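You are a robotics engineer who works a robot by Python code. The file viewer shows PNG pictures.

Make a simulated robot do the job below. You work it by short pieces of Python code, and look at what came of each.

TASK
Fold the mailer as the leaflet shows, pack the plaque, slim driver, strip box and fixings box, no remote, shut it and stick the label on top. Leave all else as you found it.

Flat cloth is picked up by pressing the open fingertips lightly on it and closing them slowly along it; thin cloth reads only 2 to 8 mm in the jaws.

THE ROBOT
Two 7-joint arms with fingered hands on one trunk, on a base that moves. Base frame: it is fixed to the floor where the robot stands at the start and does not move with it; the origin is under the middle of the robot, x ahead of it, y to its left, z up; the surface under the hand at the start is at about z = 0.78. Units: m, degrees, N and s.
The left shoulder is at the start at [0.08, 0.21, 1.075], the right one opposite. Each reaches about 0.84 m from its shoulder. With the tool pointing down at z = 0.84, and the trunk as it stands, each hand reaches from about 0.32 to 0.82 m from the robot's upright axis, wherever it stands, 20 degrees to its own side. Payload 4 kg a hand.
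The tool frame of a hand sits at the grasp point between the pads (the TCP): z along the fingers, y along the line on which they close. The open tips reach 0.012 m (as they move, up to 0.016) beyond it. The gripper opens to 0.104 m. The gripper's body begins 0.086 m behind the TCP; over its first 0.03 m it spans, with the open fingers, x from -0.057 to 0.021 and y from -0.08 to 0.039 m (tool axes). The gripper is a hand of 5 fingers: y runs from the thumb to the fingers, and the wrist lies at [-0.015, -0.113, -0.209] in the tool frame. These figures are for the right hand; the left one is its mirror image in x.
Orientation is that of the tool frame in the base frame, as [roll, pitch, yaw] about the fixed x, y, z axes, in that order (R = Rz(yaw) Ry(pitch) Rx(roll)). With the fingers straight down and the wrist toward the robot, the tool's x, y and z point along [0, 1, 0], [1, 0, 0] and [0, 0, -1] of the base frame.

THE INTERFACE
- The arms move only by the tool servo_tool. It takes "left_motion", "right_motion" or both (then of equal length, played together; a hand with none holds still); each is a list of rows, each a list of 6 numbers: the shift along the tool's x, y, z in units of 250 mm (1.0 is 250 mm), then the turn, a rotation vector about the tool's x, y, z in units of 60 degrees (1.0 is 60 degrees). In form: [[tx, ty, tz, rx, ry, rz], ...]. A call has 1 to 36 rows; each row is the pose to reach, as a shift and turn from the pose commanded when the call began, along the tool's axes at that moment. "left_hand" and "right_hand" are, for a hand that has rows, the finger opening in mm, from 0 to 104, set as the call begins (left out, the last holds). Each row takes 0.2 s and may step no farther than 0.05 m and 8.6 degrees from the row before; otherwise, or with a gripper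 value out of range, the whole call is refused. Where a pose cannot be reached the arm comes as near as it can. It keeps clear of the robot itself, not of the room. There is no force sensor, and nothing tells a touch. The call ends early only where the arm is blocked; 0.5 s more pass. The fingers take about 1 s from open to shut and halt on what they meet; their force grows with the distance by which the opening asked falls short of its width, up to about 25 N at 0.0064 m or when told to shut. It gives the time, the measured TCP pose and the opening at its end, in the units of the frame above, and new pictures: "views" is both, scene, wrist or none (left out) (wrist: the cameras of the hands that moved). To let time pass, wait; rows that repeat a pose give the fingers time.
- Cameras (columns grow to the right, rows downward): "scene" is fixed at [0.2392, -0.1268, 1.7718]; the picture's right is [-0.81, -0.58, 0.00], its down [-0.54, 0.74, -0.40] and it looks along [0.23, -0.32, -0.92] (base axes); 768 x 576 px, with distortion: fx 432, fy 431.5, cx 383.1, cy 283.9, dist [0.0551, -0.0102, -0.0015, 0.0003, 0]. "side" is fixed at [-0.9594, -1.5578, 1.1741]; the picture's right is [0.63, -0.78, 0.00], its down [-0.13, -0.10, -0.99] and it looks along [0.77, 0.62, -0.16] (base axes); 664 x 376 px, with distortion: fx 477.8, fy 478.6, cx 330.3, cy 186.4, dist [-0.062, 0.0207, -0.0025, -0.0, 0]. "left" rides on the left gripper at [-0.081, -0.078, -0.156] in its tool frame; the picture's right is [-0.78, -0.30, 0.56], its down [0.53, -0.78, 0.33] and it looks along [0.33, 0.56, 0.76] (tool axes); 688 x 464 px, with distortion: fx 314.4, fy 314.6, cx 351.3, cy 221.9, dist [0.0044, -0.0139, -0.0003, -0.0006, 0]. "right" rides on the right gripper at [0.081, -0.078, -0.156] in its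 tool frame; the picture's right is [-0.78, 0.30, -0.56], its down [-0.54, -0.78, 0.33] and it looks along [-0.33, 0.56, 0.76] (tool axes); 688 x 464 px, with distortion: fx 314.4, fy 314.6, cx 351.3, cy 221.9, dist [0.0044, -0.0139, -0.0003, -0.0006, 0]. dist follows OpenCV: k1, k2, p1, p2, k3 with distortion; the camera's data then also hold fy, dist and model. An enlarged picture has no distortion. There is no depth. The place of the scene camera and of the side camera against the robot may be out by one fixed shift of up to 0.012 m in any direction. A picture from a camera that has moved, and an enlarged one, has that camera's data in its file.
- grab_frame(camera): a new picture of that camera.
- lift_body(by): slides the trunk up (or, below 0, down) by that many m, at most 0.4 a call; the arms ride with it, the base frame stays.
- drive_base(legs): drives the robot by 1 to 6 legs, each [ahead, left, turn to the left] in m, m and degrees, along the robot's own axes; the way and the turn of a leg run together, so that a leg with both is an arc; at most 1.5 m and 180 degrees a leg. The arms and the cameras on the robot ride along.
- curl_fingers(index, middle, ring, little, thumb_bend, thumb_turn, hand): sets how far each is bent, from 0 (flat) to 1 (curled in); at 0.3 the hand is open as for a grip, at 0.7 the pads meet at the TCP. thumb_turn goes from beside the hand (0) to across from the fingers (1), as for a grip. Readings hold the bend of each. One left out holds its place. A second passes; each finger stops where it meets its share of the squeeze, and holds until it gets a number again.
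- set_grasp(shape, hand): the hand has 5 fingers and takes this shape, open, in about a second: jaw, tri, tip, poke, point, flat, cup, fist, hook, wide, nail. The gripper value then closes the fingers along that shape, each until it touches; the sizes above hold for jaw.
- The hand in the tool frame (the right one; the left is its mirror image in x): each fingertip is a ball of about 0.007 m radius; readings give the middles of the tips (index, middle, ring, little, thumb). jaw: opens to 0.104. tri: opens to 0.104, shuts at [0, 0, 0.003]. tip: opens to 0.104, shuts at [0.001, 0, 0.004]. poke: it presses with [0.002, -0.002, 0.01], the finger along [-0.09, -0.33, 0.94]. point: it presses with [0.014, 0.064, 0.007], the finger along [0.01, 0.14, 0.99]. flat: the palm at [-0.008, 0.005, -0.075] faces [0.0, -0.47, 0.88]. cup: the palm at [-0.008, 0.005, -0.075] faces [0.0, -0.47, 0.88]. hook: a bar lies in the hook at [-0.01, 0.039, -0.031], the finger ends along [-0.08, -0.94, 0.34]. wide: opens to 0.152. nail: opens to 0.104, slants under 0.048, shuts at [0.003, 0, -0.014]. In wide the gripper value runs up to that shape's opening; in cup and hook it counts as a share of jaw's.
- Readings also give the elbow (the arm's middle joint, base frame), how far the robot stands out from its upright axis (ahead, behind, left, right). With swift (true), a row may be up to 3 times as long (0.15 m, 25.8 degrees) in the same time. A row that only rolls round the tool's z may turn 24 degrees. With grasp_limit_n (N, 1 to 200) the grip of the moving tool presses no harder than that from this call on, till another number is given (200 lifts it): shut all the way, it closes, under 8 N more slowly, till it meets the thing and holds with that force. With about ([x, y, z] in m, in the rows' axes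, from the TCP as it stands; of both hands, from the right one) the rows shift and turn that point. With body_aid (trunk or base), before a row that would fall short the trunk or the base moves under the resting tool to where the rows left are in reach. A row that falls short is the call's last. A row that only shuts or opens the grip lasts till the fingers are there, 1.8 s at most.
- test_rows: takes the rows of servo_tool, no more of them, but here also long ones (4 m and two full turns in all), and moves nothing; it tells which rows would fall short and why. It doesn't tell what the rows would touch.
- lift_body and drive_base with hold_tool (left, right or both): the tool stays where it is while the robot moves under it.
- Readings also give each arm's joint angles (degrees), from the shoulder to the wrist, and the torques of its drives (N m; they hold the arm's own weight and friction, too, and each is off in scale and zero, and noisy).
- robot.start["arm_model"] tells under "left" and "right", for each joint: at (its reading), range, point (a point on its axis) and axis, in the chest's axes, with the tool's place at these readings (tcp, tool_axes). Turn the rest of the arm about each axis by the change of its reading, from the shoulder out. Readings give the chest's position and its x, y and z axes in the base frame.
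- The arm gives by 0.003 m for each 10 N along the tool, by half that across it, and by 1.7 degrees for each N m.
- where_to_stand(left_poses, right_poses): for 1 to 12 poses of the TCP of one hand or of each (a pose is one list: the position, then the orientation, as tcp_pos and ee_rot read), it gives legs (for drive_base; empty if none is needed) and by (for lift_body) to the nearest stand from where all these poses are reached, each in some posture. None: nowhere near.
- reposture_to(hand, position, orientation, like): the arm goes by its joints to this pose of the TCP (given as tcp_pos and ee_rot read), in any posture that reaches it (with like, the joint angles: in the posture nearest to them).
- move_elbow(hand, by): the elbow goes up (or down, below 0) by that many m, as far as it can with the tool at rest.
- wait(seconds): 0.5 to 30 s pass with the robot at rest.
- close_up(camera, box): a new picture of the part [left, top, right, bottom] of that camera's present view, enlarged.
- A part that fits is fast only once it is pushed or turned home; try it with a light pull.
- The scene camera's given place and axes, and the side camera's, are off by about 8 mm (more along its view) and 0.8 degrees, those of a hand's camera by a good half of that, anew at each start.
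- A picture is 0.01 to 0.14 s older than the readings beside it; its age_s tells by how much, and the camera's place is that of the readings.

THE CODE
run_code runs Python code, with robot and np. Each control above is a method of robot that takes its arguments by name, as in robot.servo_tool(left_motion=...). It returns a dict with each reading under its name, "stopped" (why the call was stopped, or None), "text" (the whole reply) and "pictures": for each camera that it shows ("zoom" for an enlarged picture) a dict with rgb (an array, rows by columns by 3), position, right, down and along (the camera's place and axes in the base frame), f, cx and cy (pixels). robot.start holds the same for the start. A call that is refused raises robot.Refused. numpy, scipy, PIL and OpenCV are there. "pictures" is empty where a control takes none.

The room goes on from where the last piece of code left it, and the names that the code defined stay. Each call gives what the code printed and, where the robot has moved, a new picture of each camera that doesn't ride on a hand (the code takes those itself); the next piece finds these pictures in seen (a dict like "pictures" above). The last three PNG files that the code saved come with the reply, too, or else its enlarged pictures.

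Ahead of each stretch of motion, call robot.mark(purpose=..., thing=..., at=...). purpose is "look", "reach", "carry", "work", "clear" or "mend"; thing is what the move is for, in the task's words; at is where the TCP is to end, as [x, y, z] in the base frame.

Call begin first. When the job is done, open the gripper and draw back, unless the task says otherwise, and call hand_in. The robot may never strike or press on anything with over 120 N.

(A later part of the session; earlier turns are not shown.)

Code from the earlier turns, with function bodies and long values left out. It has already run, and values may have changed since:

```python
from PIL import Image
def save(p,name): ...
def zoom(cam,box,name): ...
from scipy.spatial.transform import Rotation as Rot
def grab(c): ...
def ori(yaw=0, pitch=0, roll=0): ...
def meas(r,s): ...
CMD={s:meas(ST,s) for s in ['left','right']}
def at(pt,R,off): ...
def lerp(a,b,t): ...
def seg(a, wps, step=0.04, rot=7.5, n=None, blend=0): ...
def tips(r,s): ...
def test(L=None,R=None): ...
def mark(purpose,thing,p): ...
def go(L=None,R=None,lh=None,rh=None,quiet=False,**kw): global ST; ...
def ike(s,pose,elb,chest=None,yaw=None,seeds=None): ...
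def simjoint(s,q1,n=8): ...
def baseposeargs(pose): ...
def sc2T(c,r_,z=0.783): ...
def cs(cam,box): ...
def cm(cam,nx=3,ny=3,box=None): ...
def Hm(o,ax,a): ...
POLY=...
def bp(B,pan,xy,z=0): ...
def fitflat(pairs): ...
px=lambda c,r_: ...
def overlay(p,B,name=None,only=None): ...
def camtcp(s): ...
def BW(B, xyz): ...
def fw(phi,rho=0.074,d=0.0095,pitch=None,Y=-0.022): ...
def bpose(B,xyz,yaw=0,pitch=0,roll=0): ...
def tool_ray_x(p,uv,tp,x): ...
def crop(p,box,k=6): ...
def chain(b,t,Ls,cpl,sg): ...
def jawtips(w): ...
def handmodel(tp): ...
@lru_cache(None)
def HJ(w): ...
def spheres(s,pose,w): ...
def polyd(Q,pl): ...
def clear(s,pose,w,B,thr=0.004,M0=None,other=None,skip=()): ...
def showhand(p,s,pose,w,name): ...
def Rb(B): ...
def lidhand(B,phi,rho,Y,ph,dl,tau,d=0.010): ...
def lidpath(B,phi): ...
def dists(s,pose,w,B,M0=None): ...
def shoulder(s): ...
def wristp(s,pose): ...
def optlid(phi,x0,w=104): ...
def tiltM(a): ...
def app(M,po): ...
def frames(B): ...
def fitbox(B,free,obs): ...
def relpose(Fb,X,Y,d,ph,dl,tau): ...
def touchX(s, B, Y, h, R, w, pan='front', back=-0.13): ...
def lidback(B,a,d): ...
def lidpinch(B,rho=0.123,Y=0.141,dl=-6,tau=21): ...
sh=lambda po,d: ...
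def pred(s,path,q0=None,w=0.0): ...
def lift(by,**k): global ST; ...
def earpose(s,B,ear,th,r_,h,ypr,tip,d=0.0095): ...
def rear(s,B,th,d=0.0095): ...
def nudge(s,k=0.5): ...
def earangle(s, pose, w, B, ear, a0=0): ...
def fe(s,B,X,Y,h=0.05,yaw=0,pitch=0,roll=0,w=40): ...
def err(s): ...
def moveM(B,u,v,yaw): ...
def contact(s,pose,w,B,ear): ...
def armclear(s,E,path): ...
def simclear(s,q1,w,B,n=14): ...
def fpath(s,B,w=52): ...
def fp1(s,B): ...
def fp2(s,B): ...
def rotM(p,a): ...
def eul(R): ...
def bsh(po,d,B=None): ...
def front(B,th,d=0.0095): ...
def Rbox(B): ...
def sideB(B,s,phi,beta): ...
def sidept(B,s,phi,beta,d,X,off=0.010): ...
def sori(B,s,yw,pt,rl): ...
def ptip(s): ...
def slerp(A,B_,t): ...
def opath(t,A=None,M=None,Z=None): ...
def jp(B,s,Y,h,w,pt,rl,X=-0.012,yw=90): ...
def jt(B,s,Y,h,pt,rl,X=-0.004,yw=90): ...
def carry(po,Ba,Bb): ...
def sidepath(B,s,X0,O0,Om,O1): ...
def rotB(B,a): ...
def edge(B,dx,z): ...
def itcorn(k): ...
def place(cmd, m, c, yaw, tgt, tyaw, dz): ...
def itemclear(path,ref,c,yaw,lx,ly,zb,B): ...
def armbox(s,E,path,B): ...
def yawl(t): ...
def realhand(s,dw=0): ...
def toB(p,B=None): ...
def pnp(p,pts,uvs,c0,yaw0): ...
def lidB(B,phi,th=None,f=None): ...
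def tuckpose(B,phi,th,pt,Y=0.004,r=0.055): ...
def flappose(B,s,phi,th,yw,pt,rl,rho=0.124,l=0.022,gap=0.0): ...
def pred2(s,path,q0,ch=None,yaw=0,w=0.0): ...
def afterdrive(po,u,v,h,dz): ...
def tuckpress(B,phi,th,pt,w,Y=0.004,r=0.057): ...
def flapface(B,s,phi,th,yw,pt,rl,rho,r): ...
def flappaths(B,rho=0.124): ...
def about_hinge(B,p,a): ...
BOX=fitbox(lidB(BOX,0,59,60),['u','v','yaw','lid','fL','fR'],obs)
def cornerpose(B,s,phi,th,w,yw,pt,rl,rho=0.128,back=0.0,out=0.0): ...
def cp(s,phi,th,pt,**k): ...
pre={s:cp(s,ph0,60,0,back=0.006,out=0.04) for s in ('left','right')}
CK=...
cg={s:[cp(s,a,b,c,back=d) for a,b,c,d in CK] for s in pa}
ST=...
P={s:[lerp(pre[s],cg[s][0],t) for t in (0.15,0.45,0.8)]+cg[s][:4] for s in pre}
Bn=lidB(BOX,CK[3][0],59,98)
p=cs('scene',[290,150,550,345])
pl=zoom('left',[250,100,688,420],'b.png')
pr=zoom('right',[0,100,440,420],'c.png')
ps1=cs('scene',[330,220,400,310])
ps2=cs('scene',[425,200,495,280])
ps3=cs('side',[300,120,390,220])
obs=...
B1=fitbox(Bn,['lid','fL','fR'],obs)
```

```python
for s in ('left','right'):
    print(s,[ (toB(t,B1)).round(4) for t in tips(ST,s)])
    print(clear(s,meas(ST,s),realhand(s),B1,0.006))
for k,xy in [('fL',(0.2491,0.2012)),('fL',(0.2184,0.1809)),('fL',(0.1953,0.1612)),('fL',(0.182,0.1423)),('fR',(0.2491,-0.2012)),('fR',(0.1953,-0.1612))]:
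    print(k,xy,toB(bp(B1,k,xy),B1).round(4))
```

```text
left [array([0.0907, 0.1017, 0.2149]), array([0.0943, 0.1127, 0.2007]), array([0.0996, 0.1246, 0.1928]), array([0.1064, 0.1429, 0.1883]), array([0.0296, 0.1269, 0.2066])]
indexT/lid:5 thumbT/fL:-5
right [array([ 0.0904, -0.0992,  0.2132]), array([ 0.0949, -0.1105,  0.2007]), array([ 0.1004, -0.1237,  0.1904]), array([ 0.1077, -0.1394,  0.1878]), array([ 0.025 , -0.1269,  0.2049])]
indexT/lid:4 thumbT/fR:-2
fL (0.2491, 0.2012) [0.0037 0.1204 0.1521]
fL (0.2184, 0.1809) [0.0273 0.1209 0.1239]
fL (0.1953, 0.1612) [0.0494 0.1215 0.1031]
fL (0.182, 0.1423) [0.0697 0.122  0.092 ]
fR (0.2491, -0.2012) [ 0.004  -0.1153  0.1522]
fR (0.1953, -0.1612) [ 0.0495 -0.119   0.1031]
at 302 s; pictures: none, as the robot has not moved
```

```python
P={'left':[bsh(po,[0,-0.004,0]) for po in cg['left'][4:]],'right':[bsh(po,[0,0.001,0]) for po in cg['right'][4:]]}
mark('work','mailer lid flaps',P['right'][-1][0])
r=go(P['left'],P['right'])
print(ST['left_fingertips'],ST['right_fingertips'])
Bn=lidB(BOX,50,59,92)
p=cs('scene',[310,180,530,345]); overlay(p,Bn,'a.png',only=['lid','fL','fR','tuck','front'])
ps3=cs('side',[290,140,390,230]); overlay(ps3,Bn,'b.png',only=['lid','fR','tuck'])
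pl=grab('left'); pr=grab('right')
Image.fromarray(np.vstack([pl['rgb'],pr['rgb']])).save('c.png')
```

```text
t 303.8 stopped None
left tcp [ 0.5645 -0.063   0.9411] err mm [0.8 2.2 0.3] deg 0.18 w 0.0499 elbow [ 0.201 -0.048  1.013]
   q [-49.2, 30.9, 87.2, 82.9, 49.9, -84.5, -64.9] tq [0.27, 8.45, -2.97, 4.27, 1.18, -0.25, -0.02]
right tcp [ 0.5647 -0.3064  0.9413] err mm [-0.6  0.5  0.5] deg 0.38 w 0.0452 elbow [ 0.24  -0.286  1.002]
   q [-15.6, 28.3, 65.1, 74.0, 54.5, -96.2, -65.3] tq [1.14, 7.97, -1.93, 3.88, 0.81, -0.23, -0.12]
[[-0.0057, 0.0306, 0.0028], [0.0123, 0.0322, 0.0049], [0.0268, 0.0331, 0.0004], [0.043, 0.0337, -0.0114], [-0.0007, -0.0344, 0.0036]] [[0.0057, 0.0303, 0.0039], [-0.0107, 0.03, 0.0043], [-0.0279, 0.0242, 0.0003], [-0.0422, 0.0257, -0.0113], [-0.0014, -0.0292, 0.0021]]
at 304 s; pictures: scene, side, a.png, b.png, c.png
```

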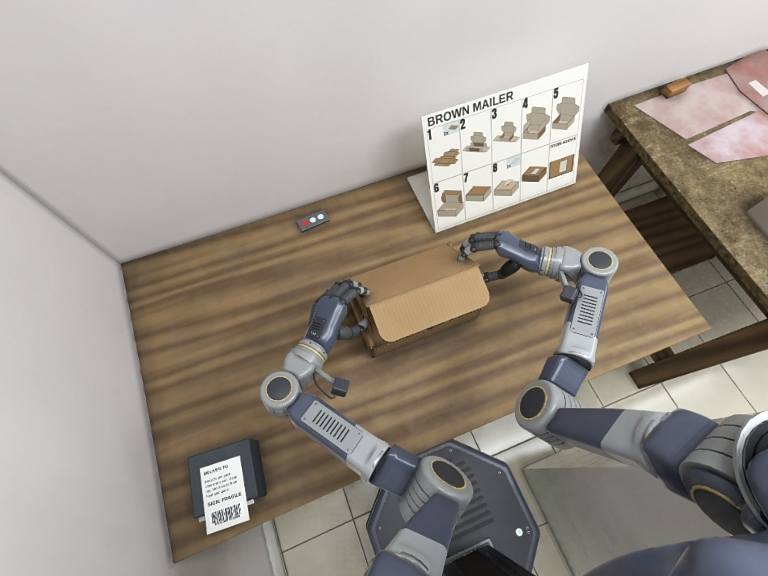

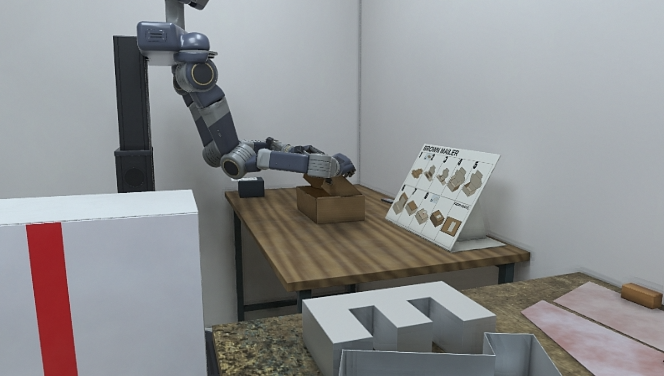

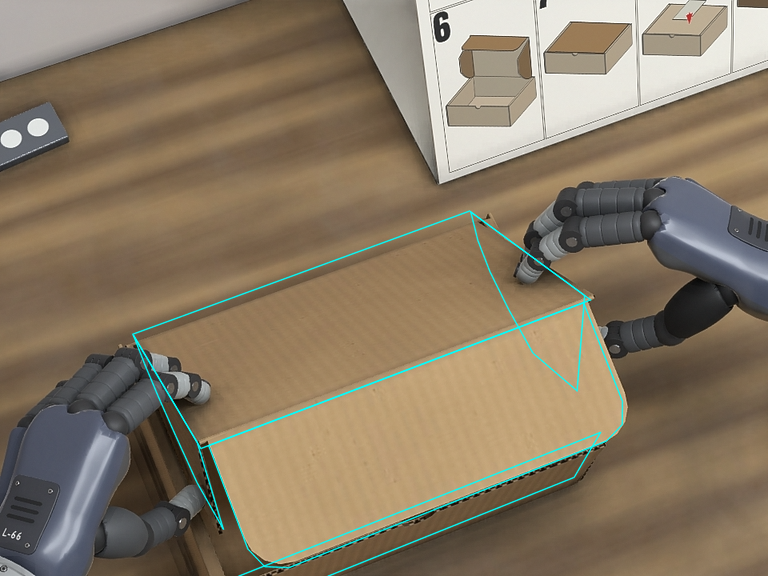

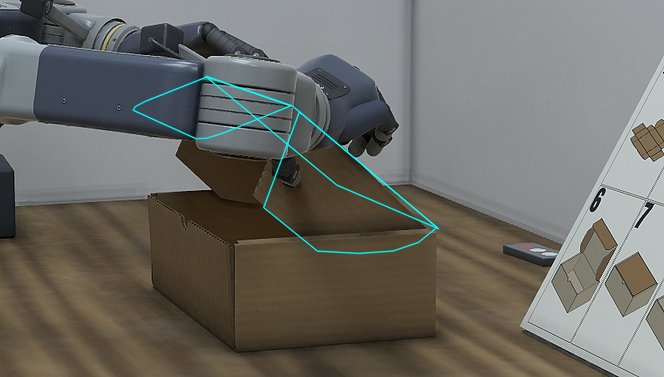

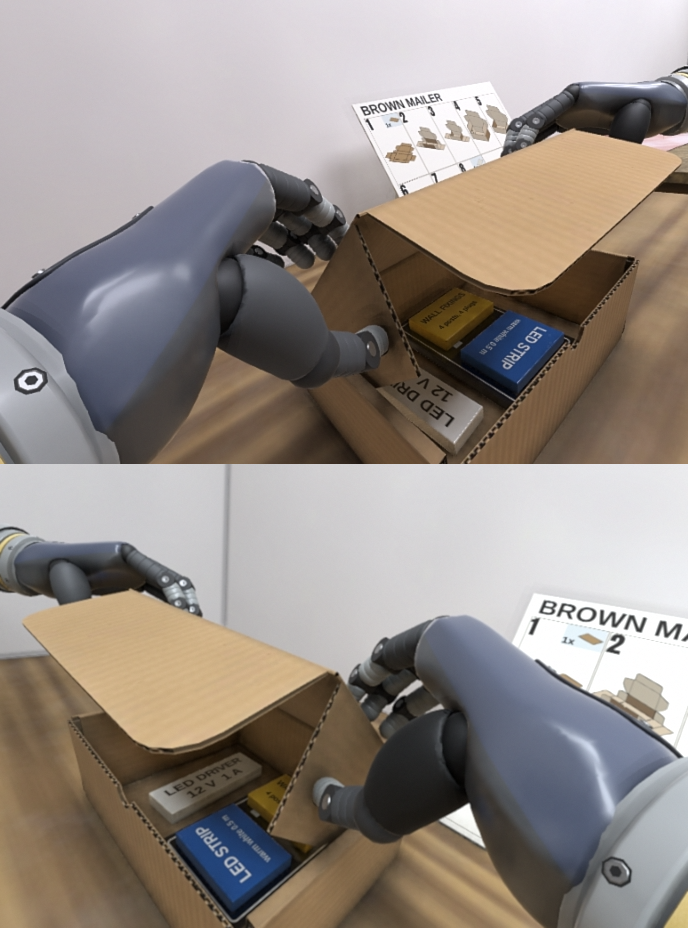

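```python
ps1=cs('scene',[335,265,425,365]); overlay(ps1,Bn,'a.png',only=['lid','tuck','front','oL'])
ps2=cs('scene',[425,230,515,330]); overlay(ps2,Bn,'b.png',only=['lid','tuck','front','oR'])
pl=zoom('left',[330,100,688,464],'c.png'); overlay(pl,Bn,'c.png',only=['lid','tuck','front'])
print(POLY['front'],POLY['oL'],POLY['oR'],POLY['back'])
```

```text
[(-0.0877, -0.131), (-0.1738, -0.131), (-0.1738, 0.131), (-0.0877, 0.131)] [(-0.0875, 0.1335), (-0.0875, 0.2222), (0.0875, 0.2222), (0.0875, 0.1335)] [(-0.0875, -0.1335), (-0.0875, -0.2222), (0.0875, -0.2222), (0.0875, -0.1335)] [(0.0877, -0.131), (0.1751, -0.131), (0.1751, 0.131), (0.0877, 0.131)]
at 304 s; pictures: a.png, b.png, c.png
```

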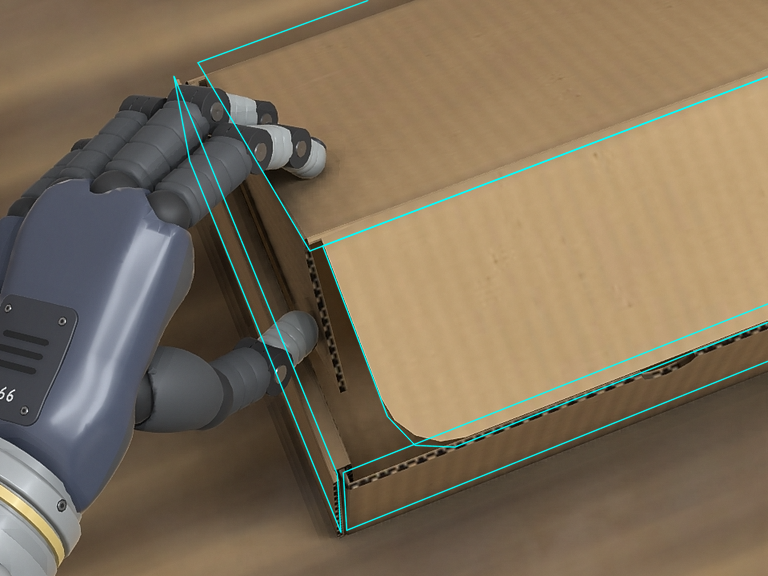

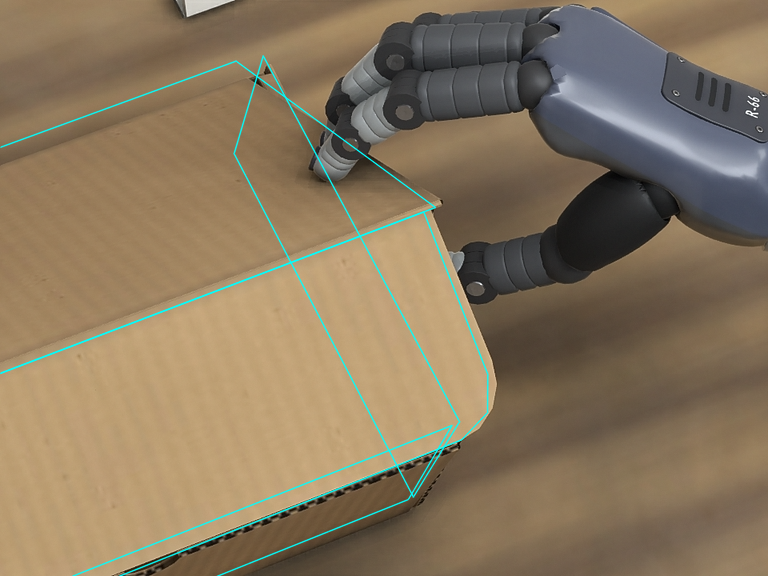

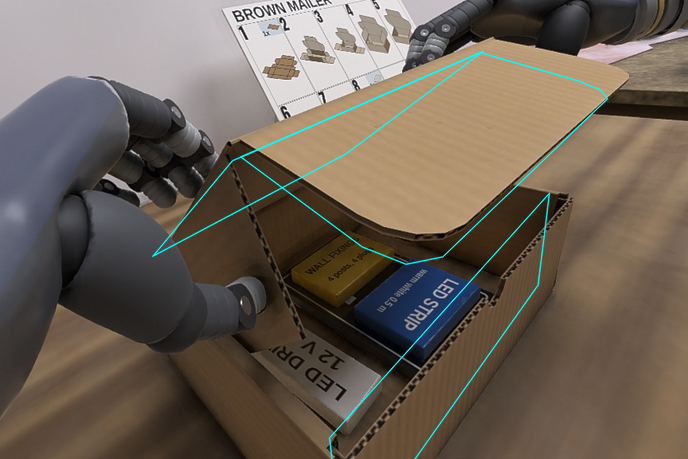

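```python
ps3=cs('side',[305,165,380,230]); overlay(ps3,Bn,'a.png',only=['lid','oR','front','fR','fL'])
ps4=cs('scene',[360,330,400,360]); overlay(ps4,Bn,'b.png',only=['front','oL'])
ps5=cs('scene',[455,295,495,325]); overlay(ps5,Bn,'c.png',only=['front','oR'])
```

```text
at 304 s; pictures: a.png, b.png, c.png
```

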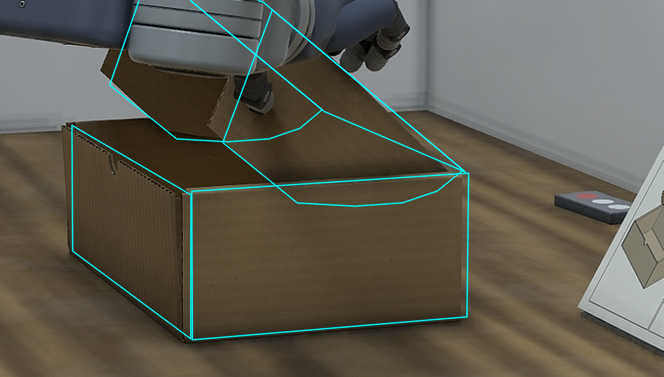

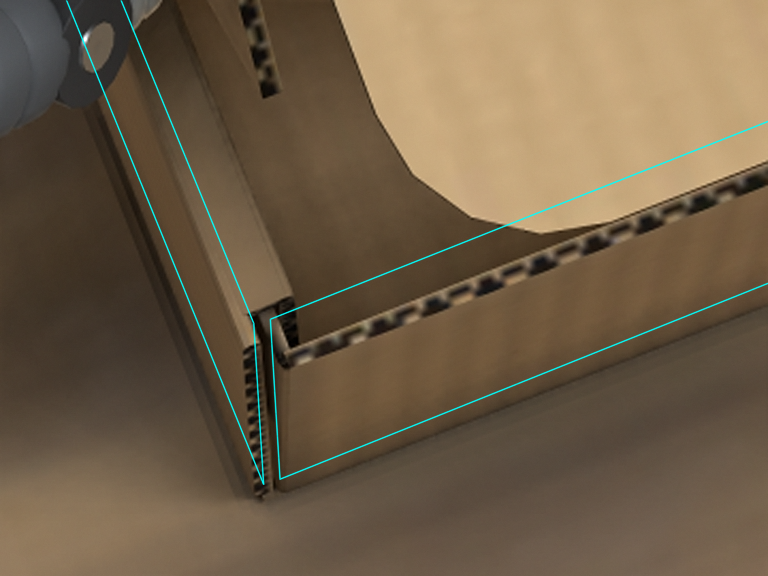

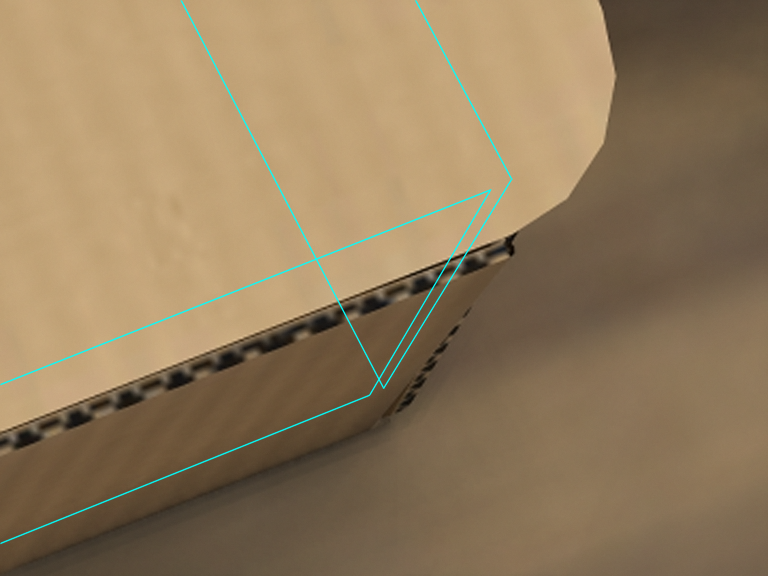

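```python
obs=[(ps4,(287,360),'front',(-0.1738,0.131)),(ps4,(284,488),'front',(-0.0877,0.131)),(ps4,(262,496),'oL',(-0.0875,0.1335)),(ps4,(249,346),'oL',(-0.0875,0.2222)),
     (ps5,(513,245),'front',(-0.1738,-0.131)),(ps5,(398,414),'oR',(-0.0875,-0.1335)),
     (ps5,(616,75),'tuck',(0.406,-0.1178)),(ps5,(604,143),'tuck',(0.4185,-0.1125)),(ps5,(567,199),'tuck',(0.424,-0.1)),
     (ps4,(414,175),'tuck',(0.406,0.1178)),(ps4,(472,217),'tuck',(0.4185,0.1125)),(ps4,(540,233),'tuck',(0.424,0.1)),
     (ps1,(310,243),'lid',(0.3443,0.1225)),(ps2,(440,203),'lid',(0.3443,-0.1225)),(ps1,(205,78),'lid',(0.1751,0.1225)),(ps2,(250,77),'lid',(0.1751,-0.1225)),
     (ps3,(186,340),'oR',(-0.0875,-0.1335)),(ps3,(463,317),'oR',(0.0875,-0.1335)),(ps3,(63,127),'front',(-0.1738,0.131)),(ps3,(176,194),'front',(-0.1738,-0.131)),
     (ps3,(101,69),'fL',(0.31,0.2012)),(ps3,(208,126),'fR',(0.31,-0.2012)),
     (pl,(231,147),'lid',(0.3443,0.1225)),(pl,(571,197),'front',(-0.1738,-0.131)),(pl,(301,338),'fL',(0.31,0.2012)),(pl,(378,229),'tuck',(0.406,0.1178)),(pl,(449,235),'tuck',(0.424,0.1))]
B2=fitbox(Bn,['u','v','yaw','front','back','lid','tuck','fL','fR'],obs)
print('phi',B2['lid']-(90-B2['back']))
for k,xy in [('tuck',(0.424,0)),('tuck',(0.3443,0)),('lid',(0.1751,0)),('front',(-0.1738,0))]:
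    print(k,xy,toB(bp(B2,k,xy),B2).round(4))
for s in ('left','right'):
    print(s,[ (toB(t,B2)).round(4) for t in tips(ST,s)])
    print(clear(s,meas(ST,s),realhand(s),B2,0.006))
```

```text
{'u': 0.5843, 'v': -0.185, 'yaw': -0.0651, 'front': 86.8979, 'back': 91.9423, 'lid': 44.8169, 'tuck': 60.8843, 'fL': 88.9993, 'fR': 96.3185} res mm [ 0.1  0.9 -0.2  0.3  0.7 -0.1  1.1 -1.5  0.8  0.2 -0.7 -0.6 -0.1 -4.   1.3  1.1 -3.2  3.6 -2.3 -2.6 -0.   2.2  5.3  0.9  0.1  0.7  1.2  0.5  0.6 -0.6 -1.   0.3 -0.2
 -0.1 -1.   0.2 -1.1 -1.  -0.2  0.9 -1.   1.6 -0.1  0.1 -0.  -0.9 -6.9 -0.8 -0.8 -1.5 -4.9 -1.1 -0.4 -0. ]
phi 46.75924531254329
tuck (0.424, 0) [-0.1145 -0.      0.1791]
tuck (0.3443, 0) [-0.0385 -0.      0.2033]
lid (0.1751, 0) [ 0.0847 -0.      0.0873]
front (-0.1738, 0) [-0.0924  0.      0.086 ]
left [array([0.0001, 0.1072, 0.177 ]), array([0.013 , 0.1163, 0.1679]), array([0.0217, 0.1282, 0.1644]), array([0.0297, 0.1466, 0.1647]), array([-0.0455,  0.1293,  0.1359])]
indexT/lid:-3 middleT/lid:0 ringT/lid:4 middleT/fL:4 thumbT/fL:-5
right [array([ 0.0003, -0.1056,  0.1763]), array([ 0.0105, -0.1154,  0.1681]), array([ 0.0163, -0.1306,  0.1591]), array([ 0.0241, -0.1472,  0.1607]), array([-0.0399, -0.1301,  0.1391])]
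indexT/lid:-3 middleT/lid:-2 ringT/lid:1 middleT/fR:4 ringT/fR:1 thumbT/fR:2
at 304 s; pictures: none, as the robot has not moved
```

```python
BOX=dict(B2); BOX['fL']=BOX['fR']=90.5
from scipy.optimize import brentq
def jawV(B,phi,th,w,r,Y=0.0,rl=0,gI=0.0,gT=0.0):
    # right hand: index on the lid top, thumb on the tuck's outer face
    b=lidB(B,phi,th); tp=np.array(jawtips(w)); I0=(tp[0]+tp[1])/2; T0=tp[4]; d=np.linalg.norm((I0-T0)[1:])
    Th=bp(b,'tuck',(0.3443+r,Y),-0.0015-0.008-gT)
    Ip=lambda a: bp(b,'lid',(0.3443-a,Y),-0.0015-0.0072-gI)
    a=brentq(lambda a:np.linalg.norm(Ip(a)-Th)-d,-0.01,0.15)
    v=(Ip(a)-Th)@Rbox(B); pt=np.degrees(np.arctan2(v[2],v[0]))+np.degrees(np.arctan2((I0-T0)[2],(I0-T0)[1]))
    return at(Th,ori(B['yaw'],pt,rl),T0),a,pt
KV=[(47,61,80,0.058,0.012,0.012),(48,61,80,0.058,0,0),(50,70,80,0.058,0,0),(52,80,80,0.058,0,0),(53,90,80,0.058,0,0),(56,105,65,0.054,0,0),(61,105,65,0.054,0,0),(67,105,65,0.054,0,0)]
PV=[]
for k in KV:
    po,a,pt=jawV(BOX,k[0],k[1],k[2],k[3],gI=k[4],gT=k[5]); PV.append(po)
    b=lidB(BOX,k[0],k[1])
    print(k,'a %.3f pt %.1f'%(a,pt),po[0].round(3),'tip',toB(bp(b,'tuck',(0.424,0)),b).round(4),clear('right',po,k[2],b,0.004,other=('left',CMD['left'],50)))
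c0=CMD['right']
w1=bsh(c0,[0.004,-0.022,0.016]); 
w2=(bsh(c0,[0.0,-0.03,0.075])[0],slerp(c0[1],PV[0][1],0.35))
w3=(bsh(PV[0],[0,-0.06,0.03])[0],slerp(c0[1],PV[0][1],0.8))
pR=seg(c0,[w1,w2,w3,bsh(PV[0],[0,0,0.008]),PV[0]],step=0.03,blend=0.02)
for i,po in enumerate(pR): print(i,po[0].round(3),np.round(eul(po[1])),clear('right',po,80 if i else 60,BOX,0.008,other=('left',CMD['left'],50)))
E,Q=pred('right',pR+PV[1:]); print(np.round(Q,1)); print(E.round(3))
test(None,pR+PV[1:])
```

```text
(47, 61, 80, 0.058, 0.012, 0.012) a 0.026 pt -2.5 [ 0.532 -0.185  0.989] tip [-0.1148  0.      0.1781] 
(48, 61, 80, 0.058, 0, 0) a 0.041 pt -6.2 [ 0.533 -0.185  0.971] tip [-0.1164 -0.      0.1746] indexT/lid:-1 middleT/lid:-1 ringT/lid:2 thumbT/tuck:-2
(50, 70, 80, 0.058, 0, 0) a 0.045 pt -0.3 [ 0.532 -0.185  0.961] tip [-0.1139 -0.      0.1563] indexT/lid:-1 middleT/lid:-1 ringT/lid:2 thumbT/tuck:-1
(52, 80, 80, 0.058, 0, 0) a 0.051 pt 5.0 [ 0.534 -0.185  0.949] tip [-0.1078 -0.      0.1382] indexT/lid:-1 middleT/lid:-1 ringT/lid:2 thumbT/tuck:-1
(53, 90, 80, 0.058, 0, 0) a 0.058 pt 8.1 [ 0.539 -0.185  0.941] tip [-0.0984  0.      0.1255] indexT/lid:-1 middleT/lid:-1 ringT/lid:2 thumbT/tuck:-1
(56, 105, 65, 0.054, 0, 0) a 0.054 pt 18.9 [ 0.54  -0.185  0.932] tip [-0.0815 -0.      0.1066] indexT/lid:-1 middleT/lid:-1 ringT/lid:1 thumbT/tuck:-1
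(61, 105, 65, 0.054, 0, 0) a 0.054 pt 23.9 [ 0.535 -0.185  0.921] tip [-0.0825 -0.      0.092 ] indexT/lid:-1 middleT/lid:-1 ringT/lid:1 thumbT/tuck:-2
(67, 105, 65, 0.054, 0, 0) a 0.054 pt 29.9 [ 0.53  -0.185  0.907] tip [-0.0821  0.      0.0745] indexT/lid:-1 middleT/lid:-1 ringT/lid:1 thumbT/tuck:-2
0 [ 0.568 -0.327  0.96 ] [22. 35. 35.] 
1 [ 0.568 -0.332  0.981] [21. 30. 32.] 
2 [ 0.566 -0.335  1.001] [19. 25. 28.] 
3 [ 0.562 -0.328  1.014] [17. 20. 24.] 
4 [ 0.554 -0.307  1.017] [14. 15. 20.] 
5 [ 0.546 -0.283  1.017] [11. 11. 15.] 
6 [ 0.537 -0.259  1.018] [ 8.  6. 11.] 
7 [ 0.532 -0.232  1.014] [5. 2. 7.] 
8 [ 0.532 -0.206  1.004] [ 2. -0.  3.] 
9 [ 0.532 -0.185  0.989] [-0. -2. -0.] 
[[-10.9  31.4  63.1  74.5  51.  -98.8 -62.6   0. ]
 [-13.7  31.4  61.9  83.6  46.  -97.8 -54.8   0. ]
 [-15.9  32.1  59.7  91.3  39.4 -97.5 -47.6   0. ]
 [-19.3  32.1  57.1  98.2  31.9 -96.8 -40.7   0. ]
 [-25.8  30.2  54.5 104.6  23.7 -94.4 -32.8   0. ]
 [-32.5  28.8  50.8 109.2  13.5 -92.8 -24.3   0. ]
 [-38.3  29.   46.2 111.5   1.6 -93.  -16.    0. ]
 [-43.7  30.1  41.3 110.3 -10.4 -93.4  -7.9   0. ]
 [-47.7  31.5  37.4 106.2 -19.7 -93.1  -0.9   0. ]
 [-50.5  32.1  35.1 101.4 -25.6 -92.2   4.9   0. ]
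 [-49.3  33.   35.9  97.5 -25.  -92.5   4.6   0. ]
 [-52.3  26.5  36.  101.1 -23.6 -85.5   8.2   0. ]
 [-54.7  20.4  35.8 102.9 -22.9 -78.1  12.5   0. ]
 [-55.6  17.4  35.7 102.6 -23.  -72.9  15.2   0. ]
 [-59.5   6.9  33.5 104.3 -27.8 -59.1  27.3   0. ]
 [-61.7   0.9  31.6 103.7 -33.8 -52.3  37.6   0. ]
 [-63.3  -4.8  28.6 101.3 -45.1 -45.7  52.8   0. ]]
[[ 0.256 -0.291  1.011]
 [ 0.254 -0.284  1.011]
 [ 0.254 -0.278  1.012]
 [ 0.25  -0.271  1.012]
 [ 0.233 -0.26   1.007]
 [ 0.218 -0.251  1.003]
 [ 0.21  -0.242  1.003]
 [ 0.204 -0.232  1.005]
 [ 0.201 -0.222  1.008]
 [ 0.198 -0.216  1.009]
 [ 0.203 -0.215  1.011]
 [ 0.178 -0.235  0.996]
 [ 0.156 -0.256  0.985]
 [ 0.146 -0.268  0.981]
 [ 0.114 -0.314  0.972]
 [ 0.099 -0.342  0.972]
 [ 0.086 -0.37   0.974]]
every row is in reach
right fingertips at the last pose, as now bent (base frame): [[0.376, -0.449, 0.918], [0.367, -0.463, 0.918], [0.351, -0.474, 0.918], [0.34, -0.483, 0.93], [0.328, -0.427, 0.889]]
at 304 s; pictures: scene, side
```

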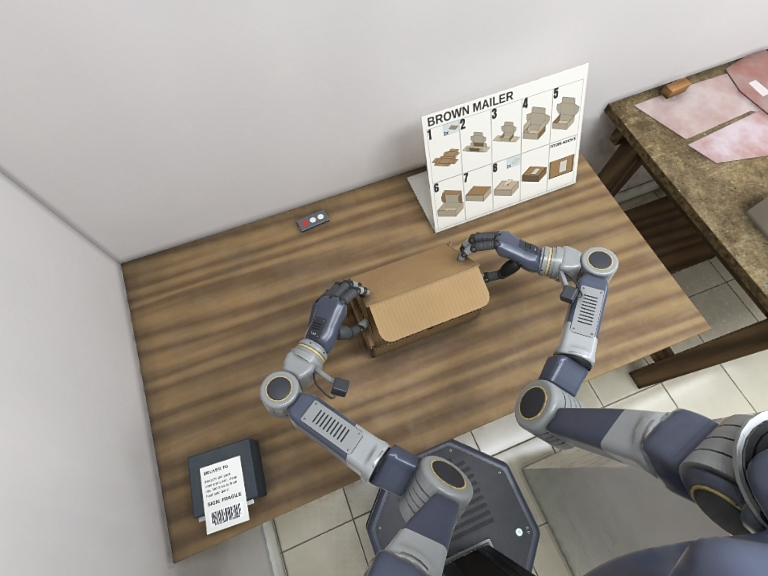

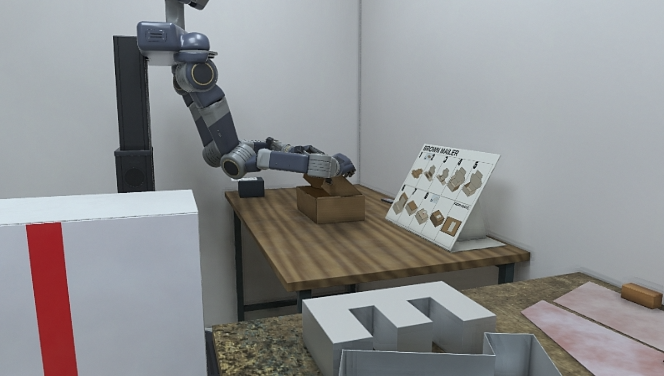

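```python
w3=(bsh(PV[0],[0,-0.06,0.038])[0],slerp(c0[1],PV[0][1],0.8))
pR=seg(c0,[w1,w2,w3,bsh(PV[0],[0,0,0.022]),bsh(PV[0],[0,0,0.008])],step=0.03,blend=0.02)
mark('reach','mailer front tuck',pR[-1][0])
r=go(None,pR,rh=80)
print(ST['left_fingertips'],ST['right_fingertips'])
ps3=cs('side',[300,150,390,230]); overlay(ps3,BOX,'a.png',only=['lid','oR','front','fR','tuck'])
ps1=cs('scene',[330,220,510,355]); overlay(ps1,BOX,'b.png',only=['lid','tuck','front','oL','oR'])
pl=zoom('left',[330,60,688,464],'c.png'); overlay(pl,BOX,'c.png',only=['lid','tuck','front'])
```

```text
t 307.2 stopped None
right tcp [ 0.5309 -0.1847  0.9958] err mm [-0.7  0.2 -0.9] deg 0.44 w 0.0799 elbow [ 0.201 -0.217  1.01 ]
   q [-50.1, 33.1, 33.7, 102.5, -26.6, -94.0, 4.7] tq [1.36, 9.52, -1.75, 4.45, -0.07, 0.89, -0.15]
[[-0.0062, 0.0315, 0.0039], [0.0123, 0.0322, 0.0049], [0.0268, 0.0331, 0.0004], [0.043, 0.0337, -0.0114], [-0.0004, -0.0341, 0.0028]] [[0.0058, 0.0464, 0.0036], [-0.0101, 0.0468, 0.0038], [-0.0275, 0.0478, 0.0001], [-0.0427, 0.0487, -0.016], [-0.0003, -0.0475, 0.0031]]
at 307 s; pictures: scene, side, a.png, b.png, c.png
```

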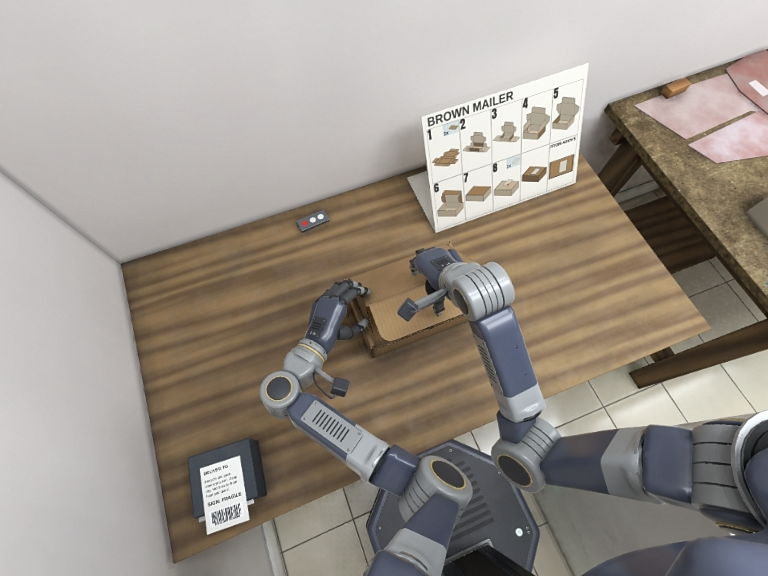

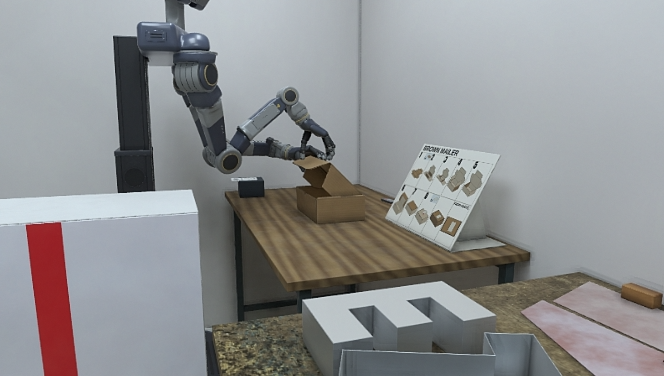

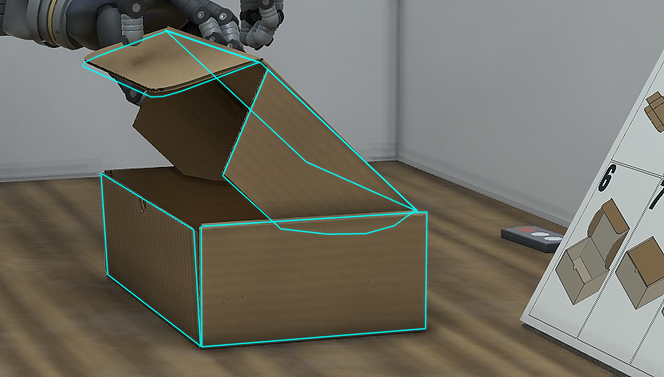

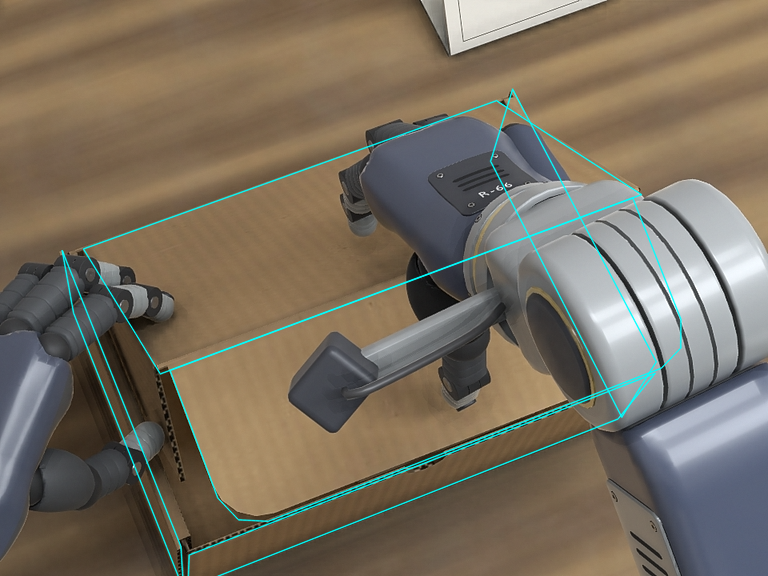

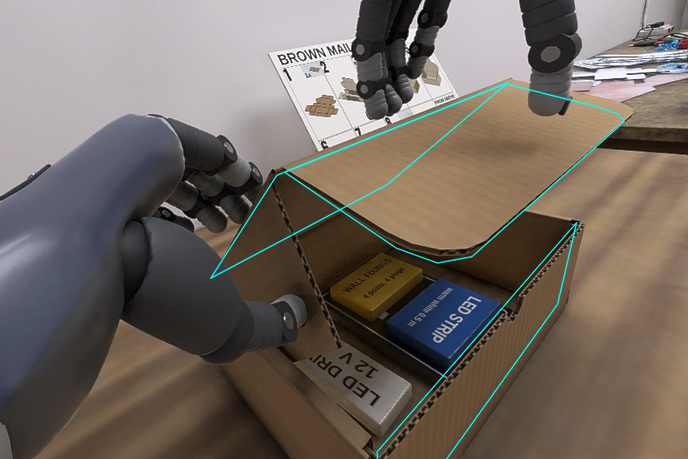

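```python
pR=seg(CMD['right'],PV[1:5],step=0.012,rot=4)
print(len(pR))
mark('work','mailer front tuck',pR[-1][0])
r=go(None,pR)
print(ST['left_fingertips'],ST['right_fingertips'])
Bn=lidB(BOX,53,90)
ps3=cs('side',[300,150,390,230]); overlay(ps3,Bn,'a.png',only=['lid','oR','front','fR','tuck'])
ps1=cs('scene',[330,220,510,355]); overlay(ps1,Bn,'b.png',only=['lid','tuck','front','oL','oR'])
pl=zoom('left',[330,60,688,464],'c.png'); overlay(pl,Bn,'c.png',only=['lid','tuck','front'])
```

```text
6
t 308.9 stopped None
right tcp [ 0.5359 -0.1853  0.941 ] err mm [-2.8 -0.4  0.2] deg 0.42 w 0.0791 elbow [ 0.145 -0.271  0.98 ]
   q [-55.2, 17.2, 34.2, 103.1, -23.8, -73.8, 15.9] tq [1.27, 6.14, -0.65, 4.71, -0.36, 1.35, -0.09]
[[-0.0062, 0.0315, 0.0039], [0.0123, 0.0322, 0.0049], [0.0268, 0.0331, 0.0004], [0.043, 0.0337, -0.0114], [0.0005, -0.0328, 0.0047]] [[0.0065, 0.0462, 0.0035], [-0.0101, 0.0468, 0.0038], [-0.0275, 0.0478, 0.0001], [-0.0427, 0.0487, -0.016], [0.0002, -0.0495, 0.0023]]
at 309 s; pictures: scene, side, a.png, b.png, c.png
```

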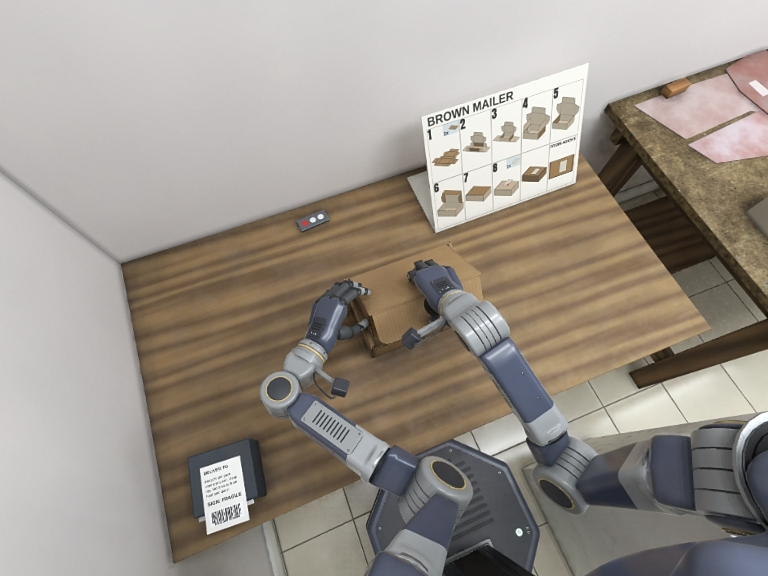

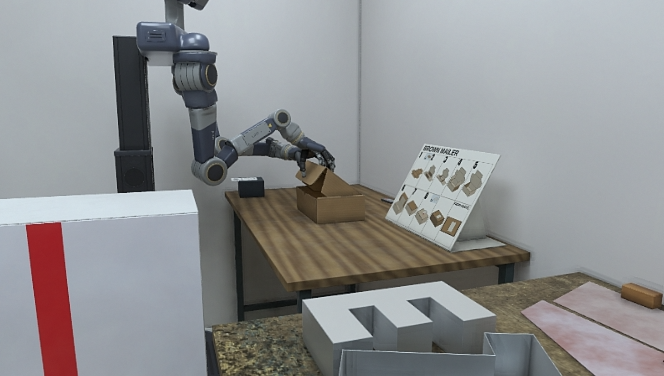

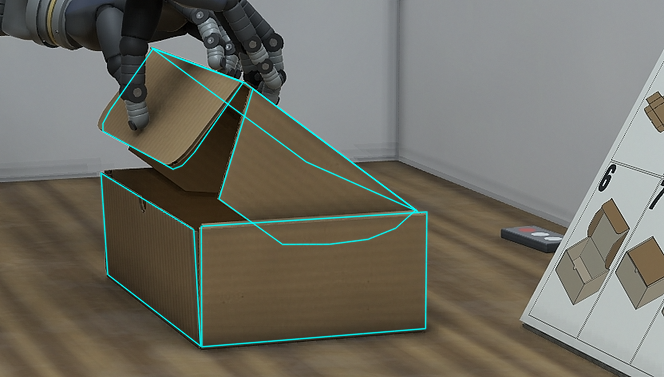

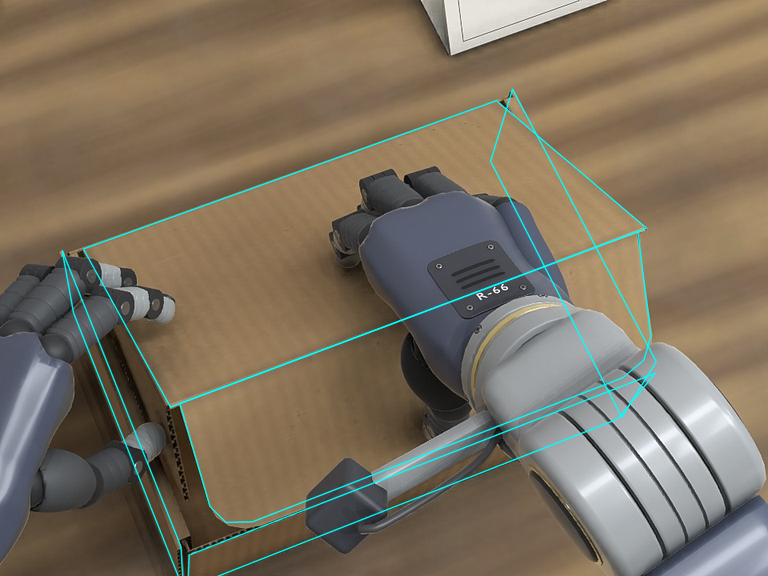

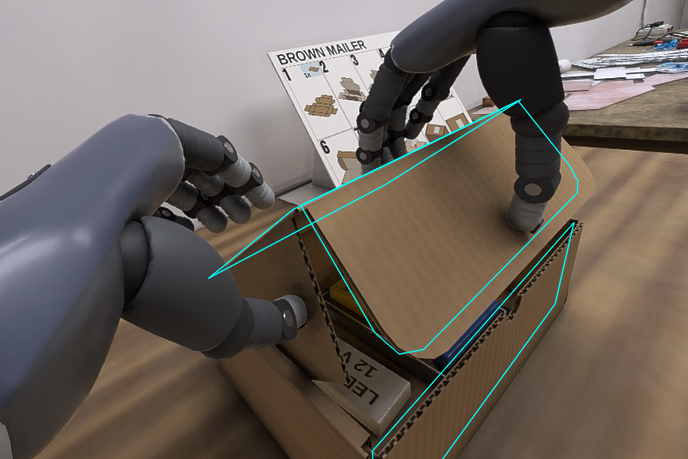

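```python
obs=[(pl,(388,342),'tuck',(0.406,0.1178)),(pl,(409,356),'tuck',(0.4185,0.1125)),(pl,(432,358),'tuck',(0.424,0.1)),(pl,(300,206),'lid',(0.3443,0.1225)),
     (ps3,(243,82),'lid',(0.3443,-0.1225)),(ps3,(100,129),'tuck',(0.424,0.1)),(ps3,(169,165),'tuck',(0.424,-0.1)),(ps1,(170,407),'lid',(0.3443,0.1225)),(ps1,(647,228),'lid',(0.3443,-0.1225))]
B3=fitbox(Bn,['lid','tuck'],obs); print('phi',B3['lid']-(90-B3['back']))
print(clear('right',meas(ST,'right'),realhand('right'),B3,0.006), [toB(t,B3).round(4) for t in tips(ST,'right')])
po,a,pt=jawV(BOX,56,106,65,0.055,gT=-0.003); print(a,pt,po[0])
pR=seg(CMD['right'],[po],step=0.004,rot=2.5); print(len(pR))
mark('work','mailer front tuck',pR[-1][0])
r=go(None,pR,rh=65)
print(ST['right_fingertips'])
Bn=lidB(BOX,56,104)
ps3=cs('side',[300,150,390,230]); overlay(ps3,Bn,'a.png',only=['lid','oR','front','fR','tuck'])
ps1=cs('scene',[330,220,510,355]); overlay(ps1,Bn,'b.png',only=['lid','tuck','front','oL','oR'])
pl=zoom('left',[400,170,688,464],'c.png'); overlay(pl,Bn,'c.png',only=['lid','tuck','front'])
```

```text
{'lid': 51.4383, 'tuck': 86.537} res mm [-3.3 -3.5 -1.   0.   0.1 -3.5 -2.7  2.3  0.7  1.4 -1.9 -0.2 -1.3  1.1  0.2  0.7 -0.3  0.8]
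phi 53.3806589854331
indexT/lid:-3 middleT/lid:-3 ringT/lid:1 thumbT/tuck:-1 [array([-0.0022,  0.0061,  0.1609]), array([-0.0016, -0.0105,  0.1608]), array([-0.0011, -0.0279,  0.1647]), array([-0.0025, -0.043 ,  0.1809]), array([-0.0972, -0.0003,  0.1488])]
0.05809141338246048 18.9679089143574 [ 0.54311299 -0.18492088  0.93019404]
5
t 310.4 stopped None
right tcp [ 0.542  -0.1835  0.9323] err mm [-1.1  1.5  2.1] deg 0.34 w 0.0726 elbow [ 0.116 -0.315  0.972]
   q [-58.8, 7.3, 32.4, 104.3, -28.2, -59.4, 27.2] tq [1.31, 5.65, -0.32, 4.37, -0.36, 1.28, -0.13]
[[0.0063, 0.0394, 0.0039], [-0.011, 0.0421, 0.0037], [-0.0277, 0.0382, 0.0001], [-0.0432, 0.0405, -0.0113], [-0.0002, -0.0444, 0.004]]
at 310 s; pictures: scene, side, a.png, b.png, c.png
```

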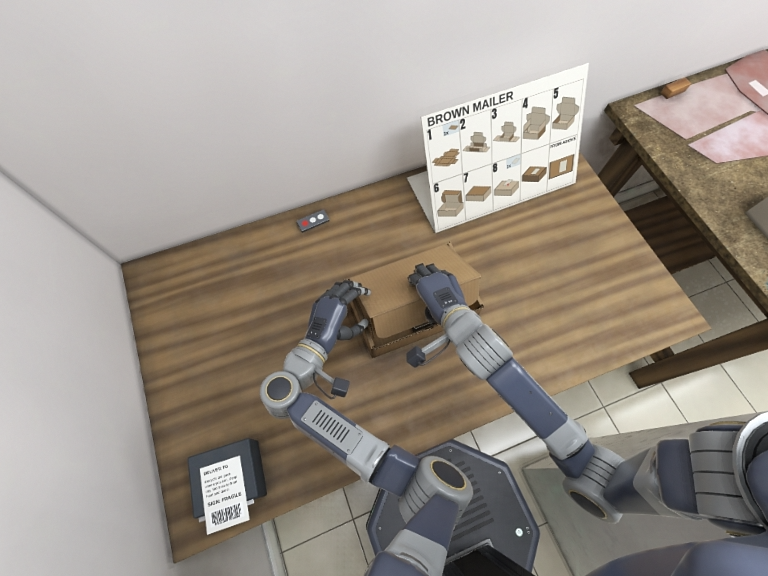

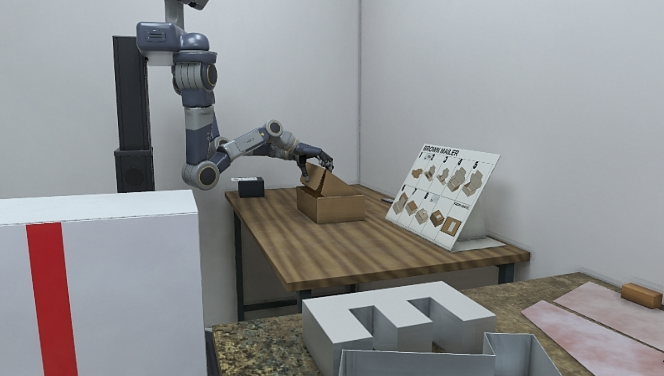

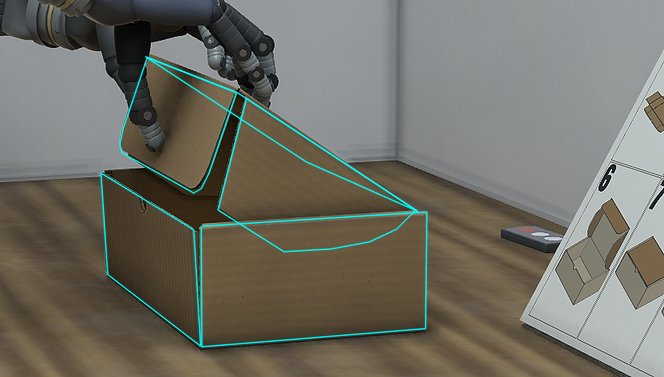

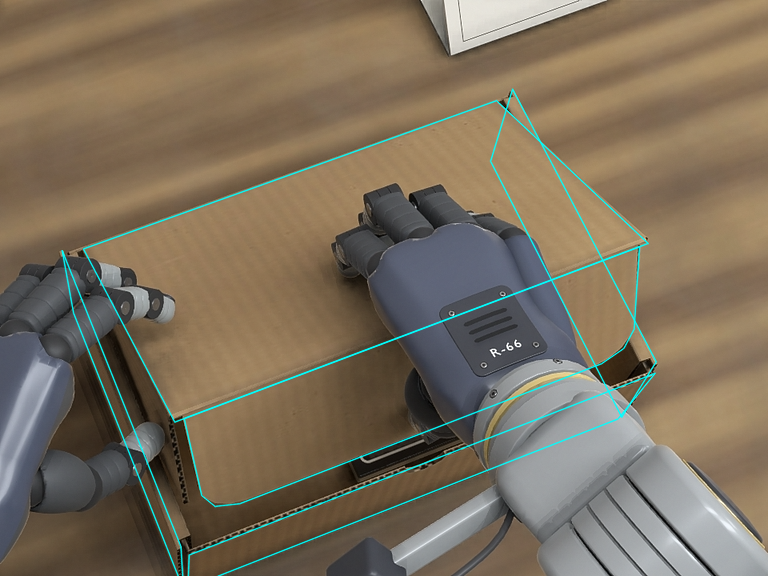

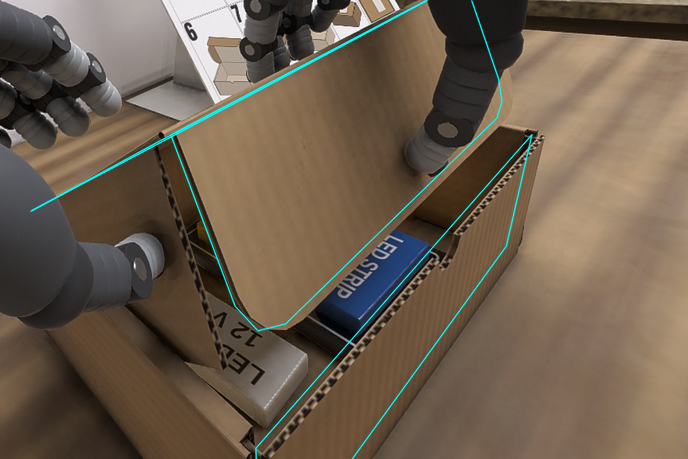

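```python
hg=bp(BOX,'lid',(0.1751,0)); ax=Rbox(BOX)@[0,-1,0]
def swing(po,deg):
    Rr=Rot.from_rotvec(ax*np.radians(deg)).as_matrix(); return (hg+Rr@(po[0]-hg),Rr@po[1])
rh_=realhand('right'); m=meas(ST,'right')
for d in (0,4,6,8,9,10,11,12):
    b=lidB(BOX,55.5+d,103.5); po=swing(m,d)
    print(d,'tip',toB(bp(b,'tuck',(0.424,0)),b).round(4),'thumb',toB(po[0]+po[1]@np.array(ST['right_fingertips'][4]),b).round(4),clear('right',po,rh_,b,0.005,other=('left',CMD['left'],50)))
E,Q=pred('right',[swing(CMD['right'],d) for d in (3,6,9,11)]); print(Q.round(1))
```

```text
0 tip [-0.0833 -0.      0.1088] thumb [-0.083   0.001   0.1311] indexT/lid:-2 middleT/lid:1 ringT/lid:0 thumbT/tuck:-3
4 tip [-0.0844 -0.      0.097 ] thumb [-0.0857  0.001   0.1193] indexT/lid:-2 middleT/lid:1 ringT/lid:0 thumbT/tuck:-3
6 tip [-0.0846 -0.      0.0911] thumb [-0.0867  0.001   0.1134] indexT/lid:-2 middleT/lid:1 ringT/lid:0 thumbT/tuck:-3
8 tip [-0.0846 -0.      0.0852] thumb [-0.0875  0.001   0.1074] indexT/lid:-2 middleT/lid:1 ringT/lid:0 thumbT/tuck:-3
9 tip [-0.0846  0.      0.0822] thumb [-0.0878  0.001   0.1043] indexT/lid:-2 middleT/lid:1 ringT/lid:0 thumbT/tuck:-3
10 tip [-0.0844 -0.      0.0793] thumb [-0.0881  0.001   0.1013] indexT/lid:-2 middleT/lid:1 ringT/lid:0 thumbT/tuck:-3
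11 tip [-0.0843 -0.      0.0763] thumb [-0.0883  0.001   0.0983] thumbT/front:5 indexT/lid:-2 middleT/lid:1 ringT/lid:0 thumbT/tuck:-3
12 tip [-0.0841 -0.      0.0734] thumb [-0.0885  0.001   0.0953] thumbT/front:2 indexT/lid:-2 middleT/lid:1 ringT/lid:0 thumbT/tuck:-3
[[-59.8   3.8  31.8 103.4 -31.  -54.5  32.9   0. ]
 [-61.    0.5  30.7 102.7 -35.3 -50.6  39.4   0. ]
 [-62.   -2.3  29.4 101.6 -40.7 -47.1  46.8   0. ]
 [-62.5  -4.   28.5 100.7 -45.  -45.1  52.1   0. ]]
at 310 s; pictures: none, as the robot has not moved
```

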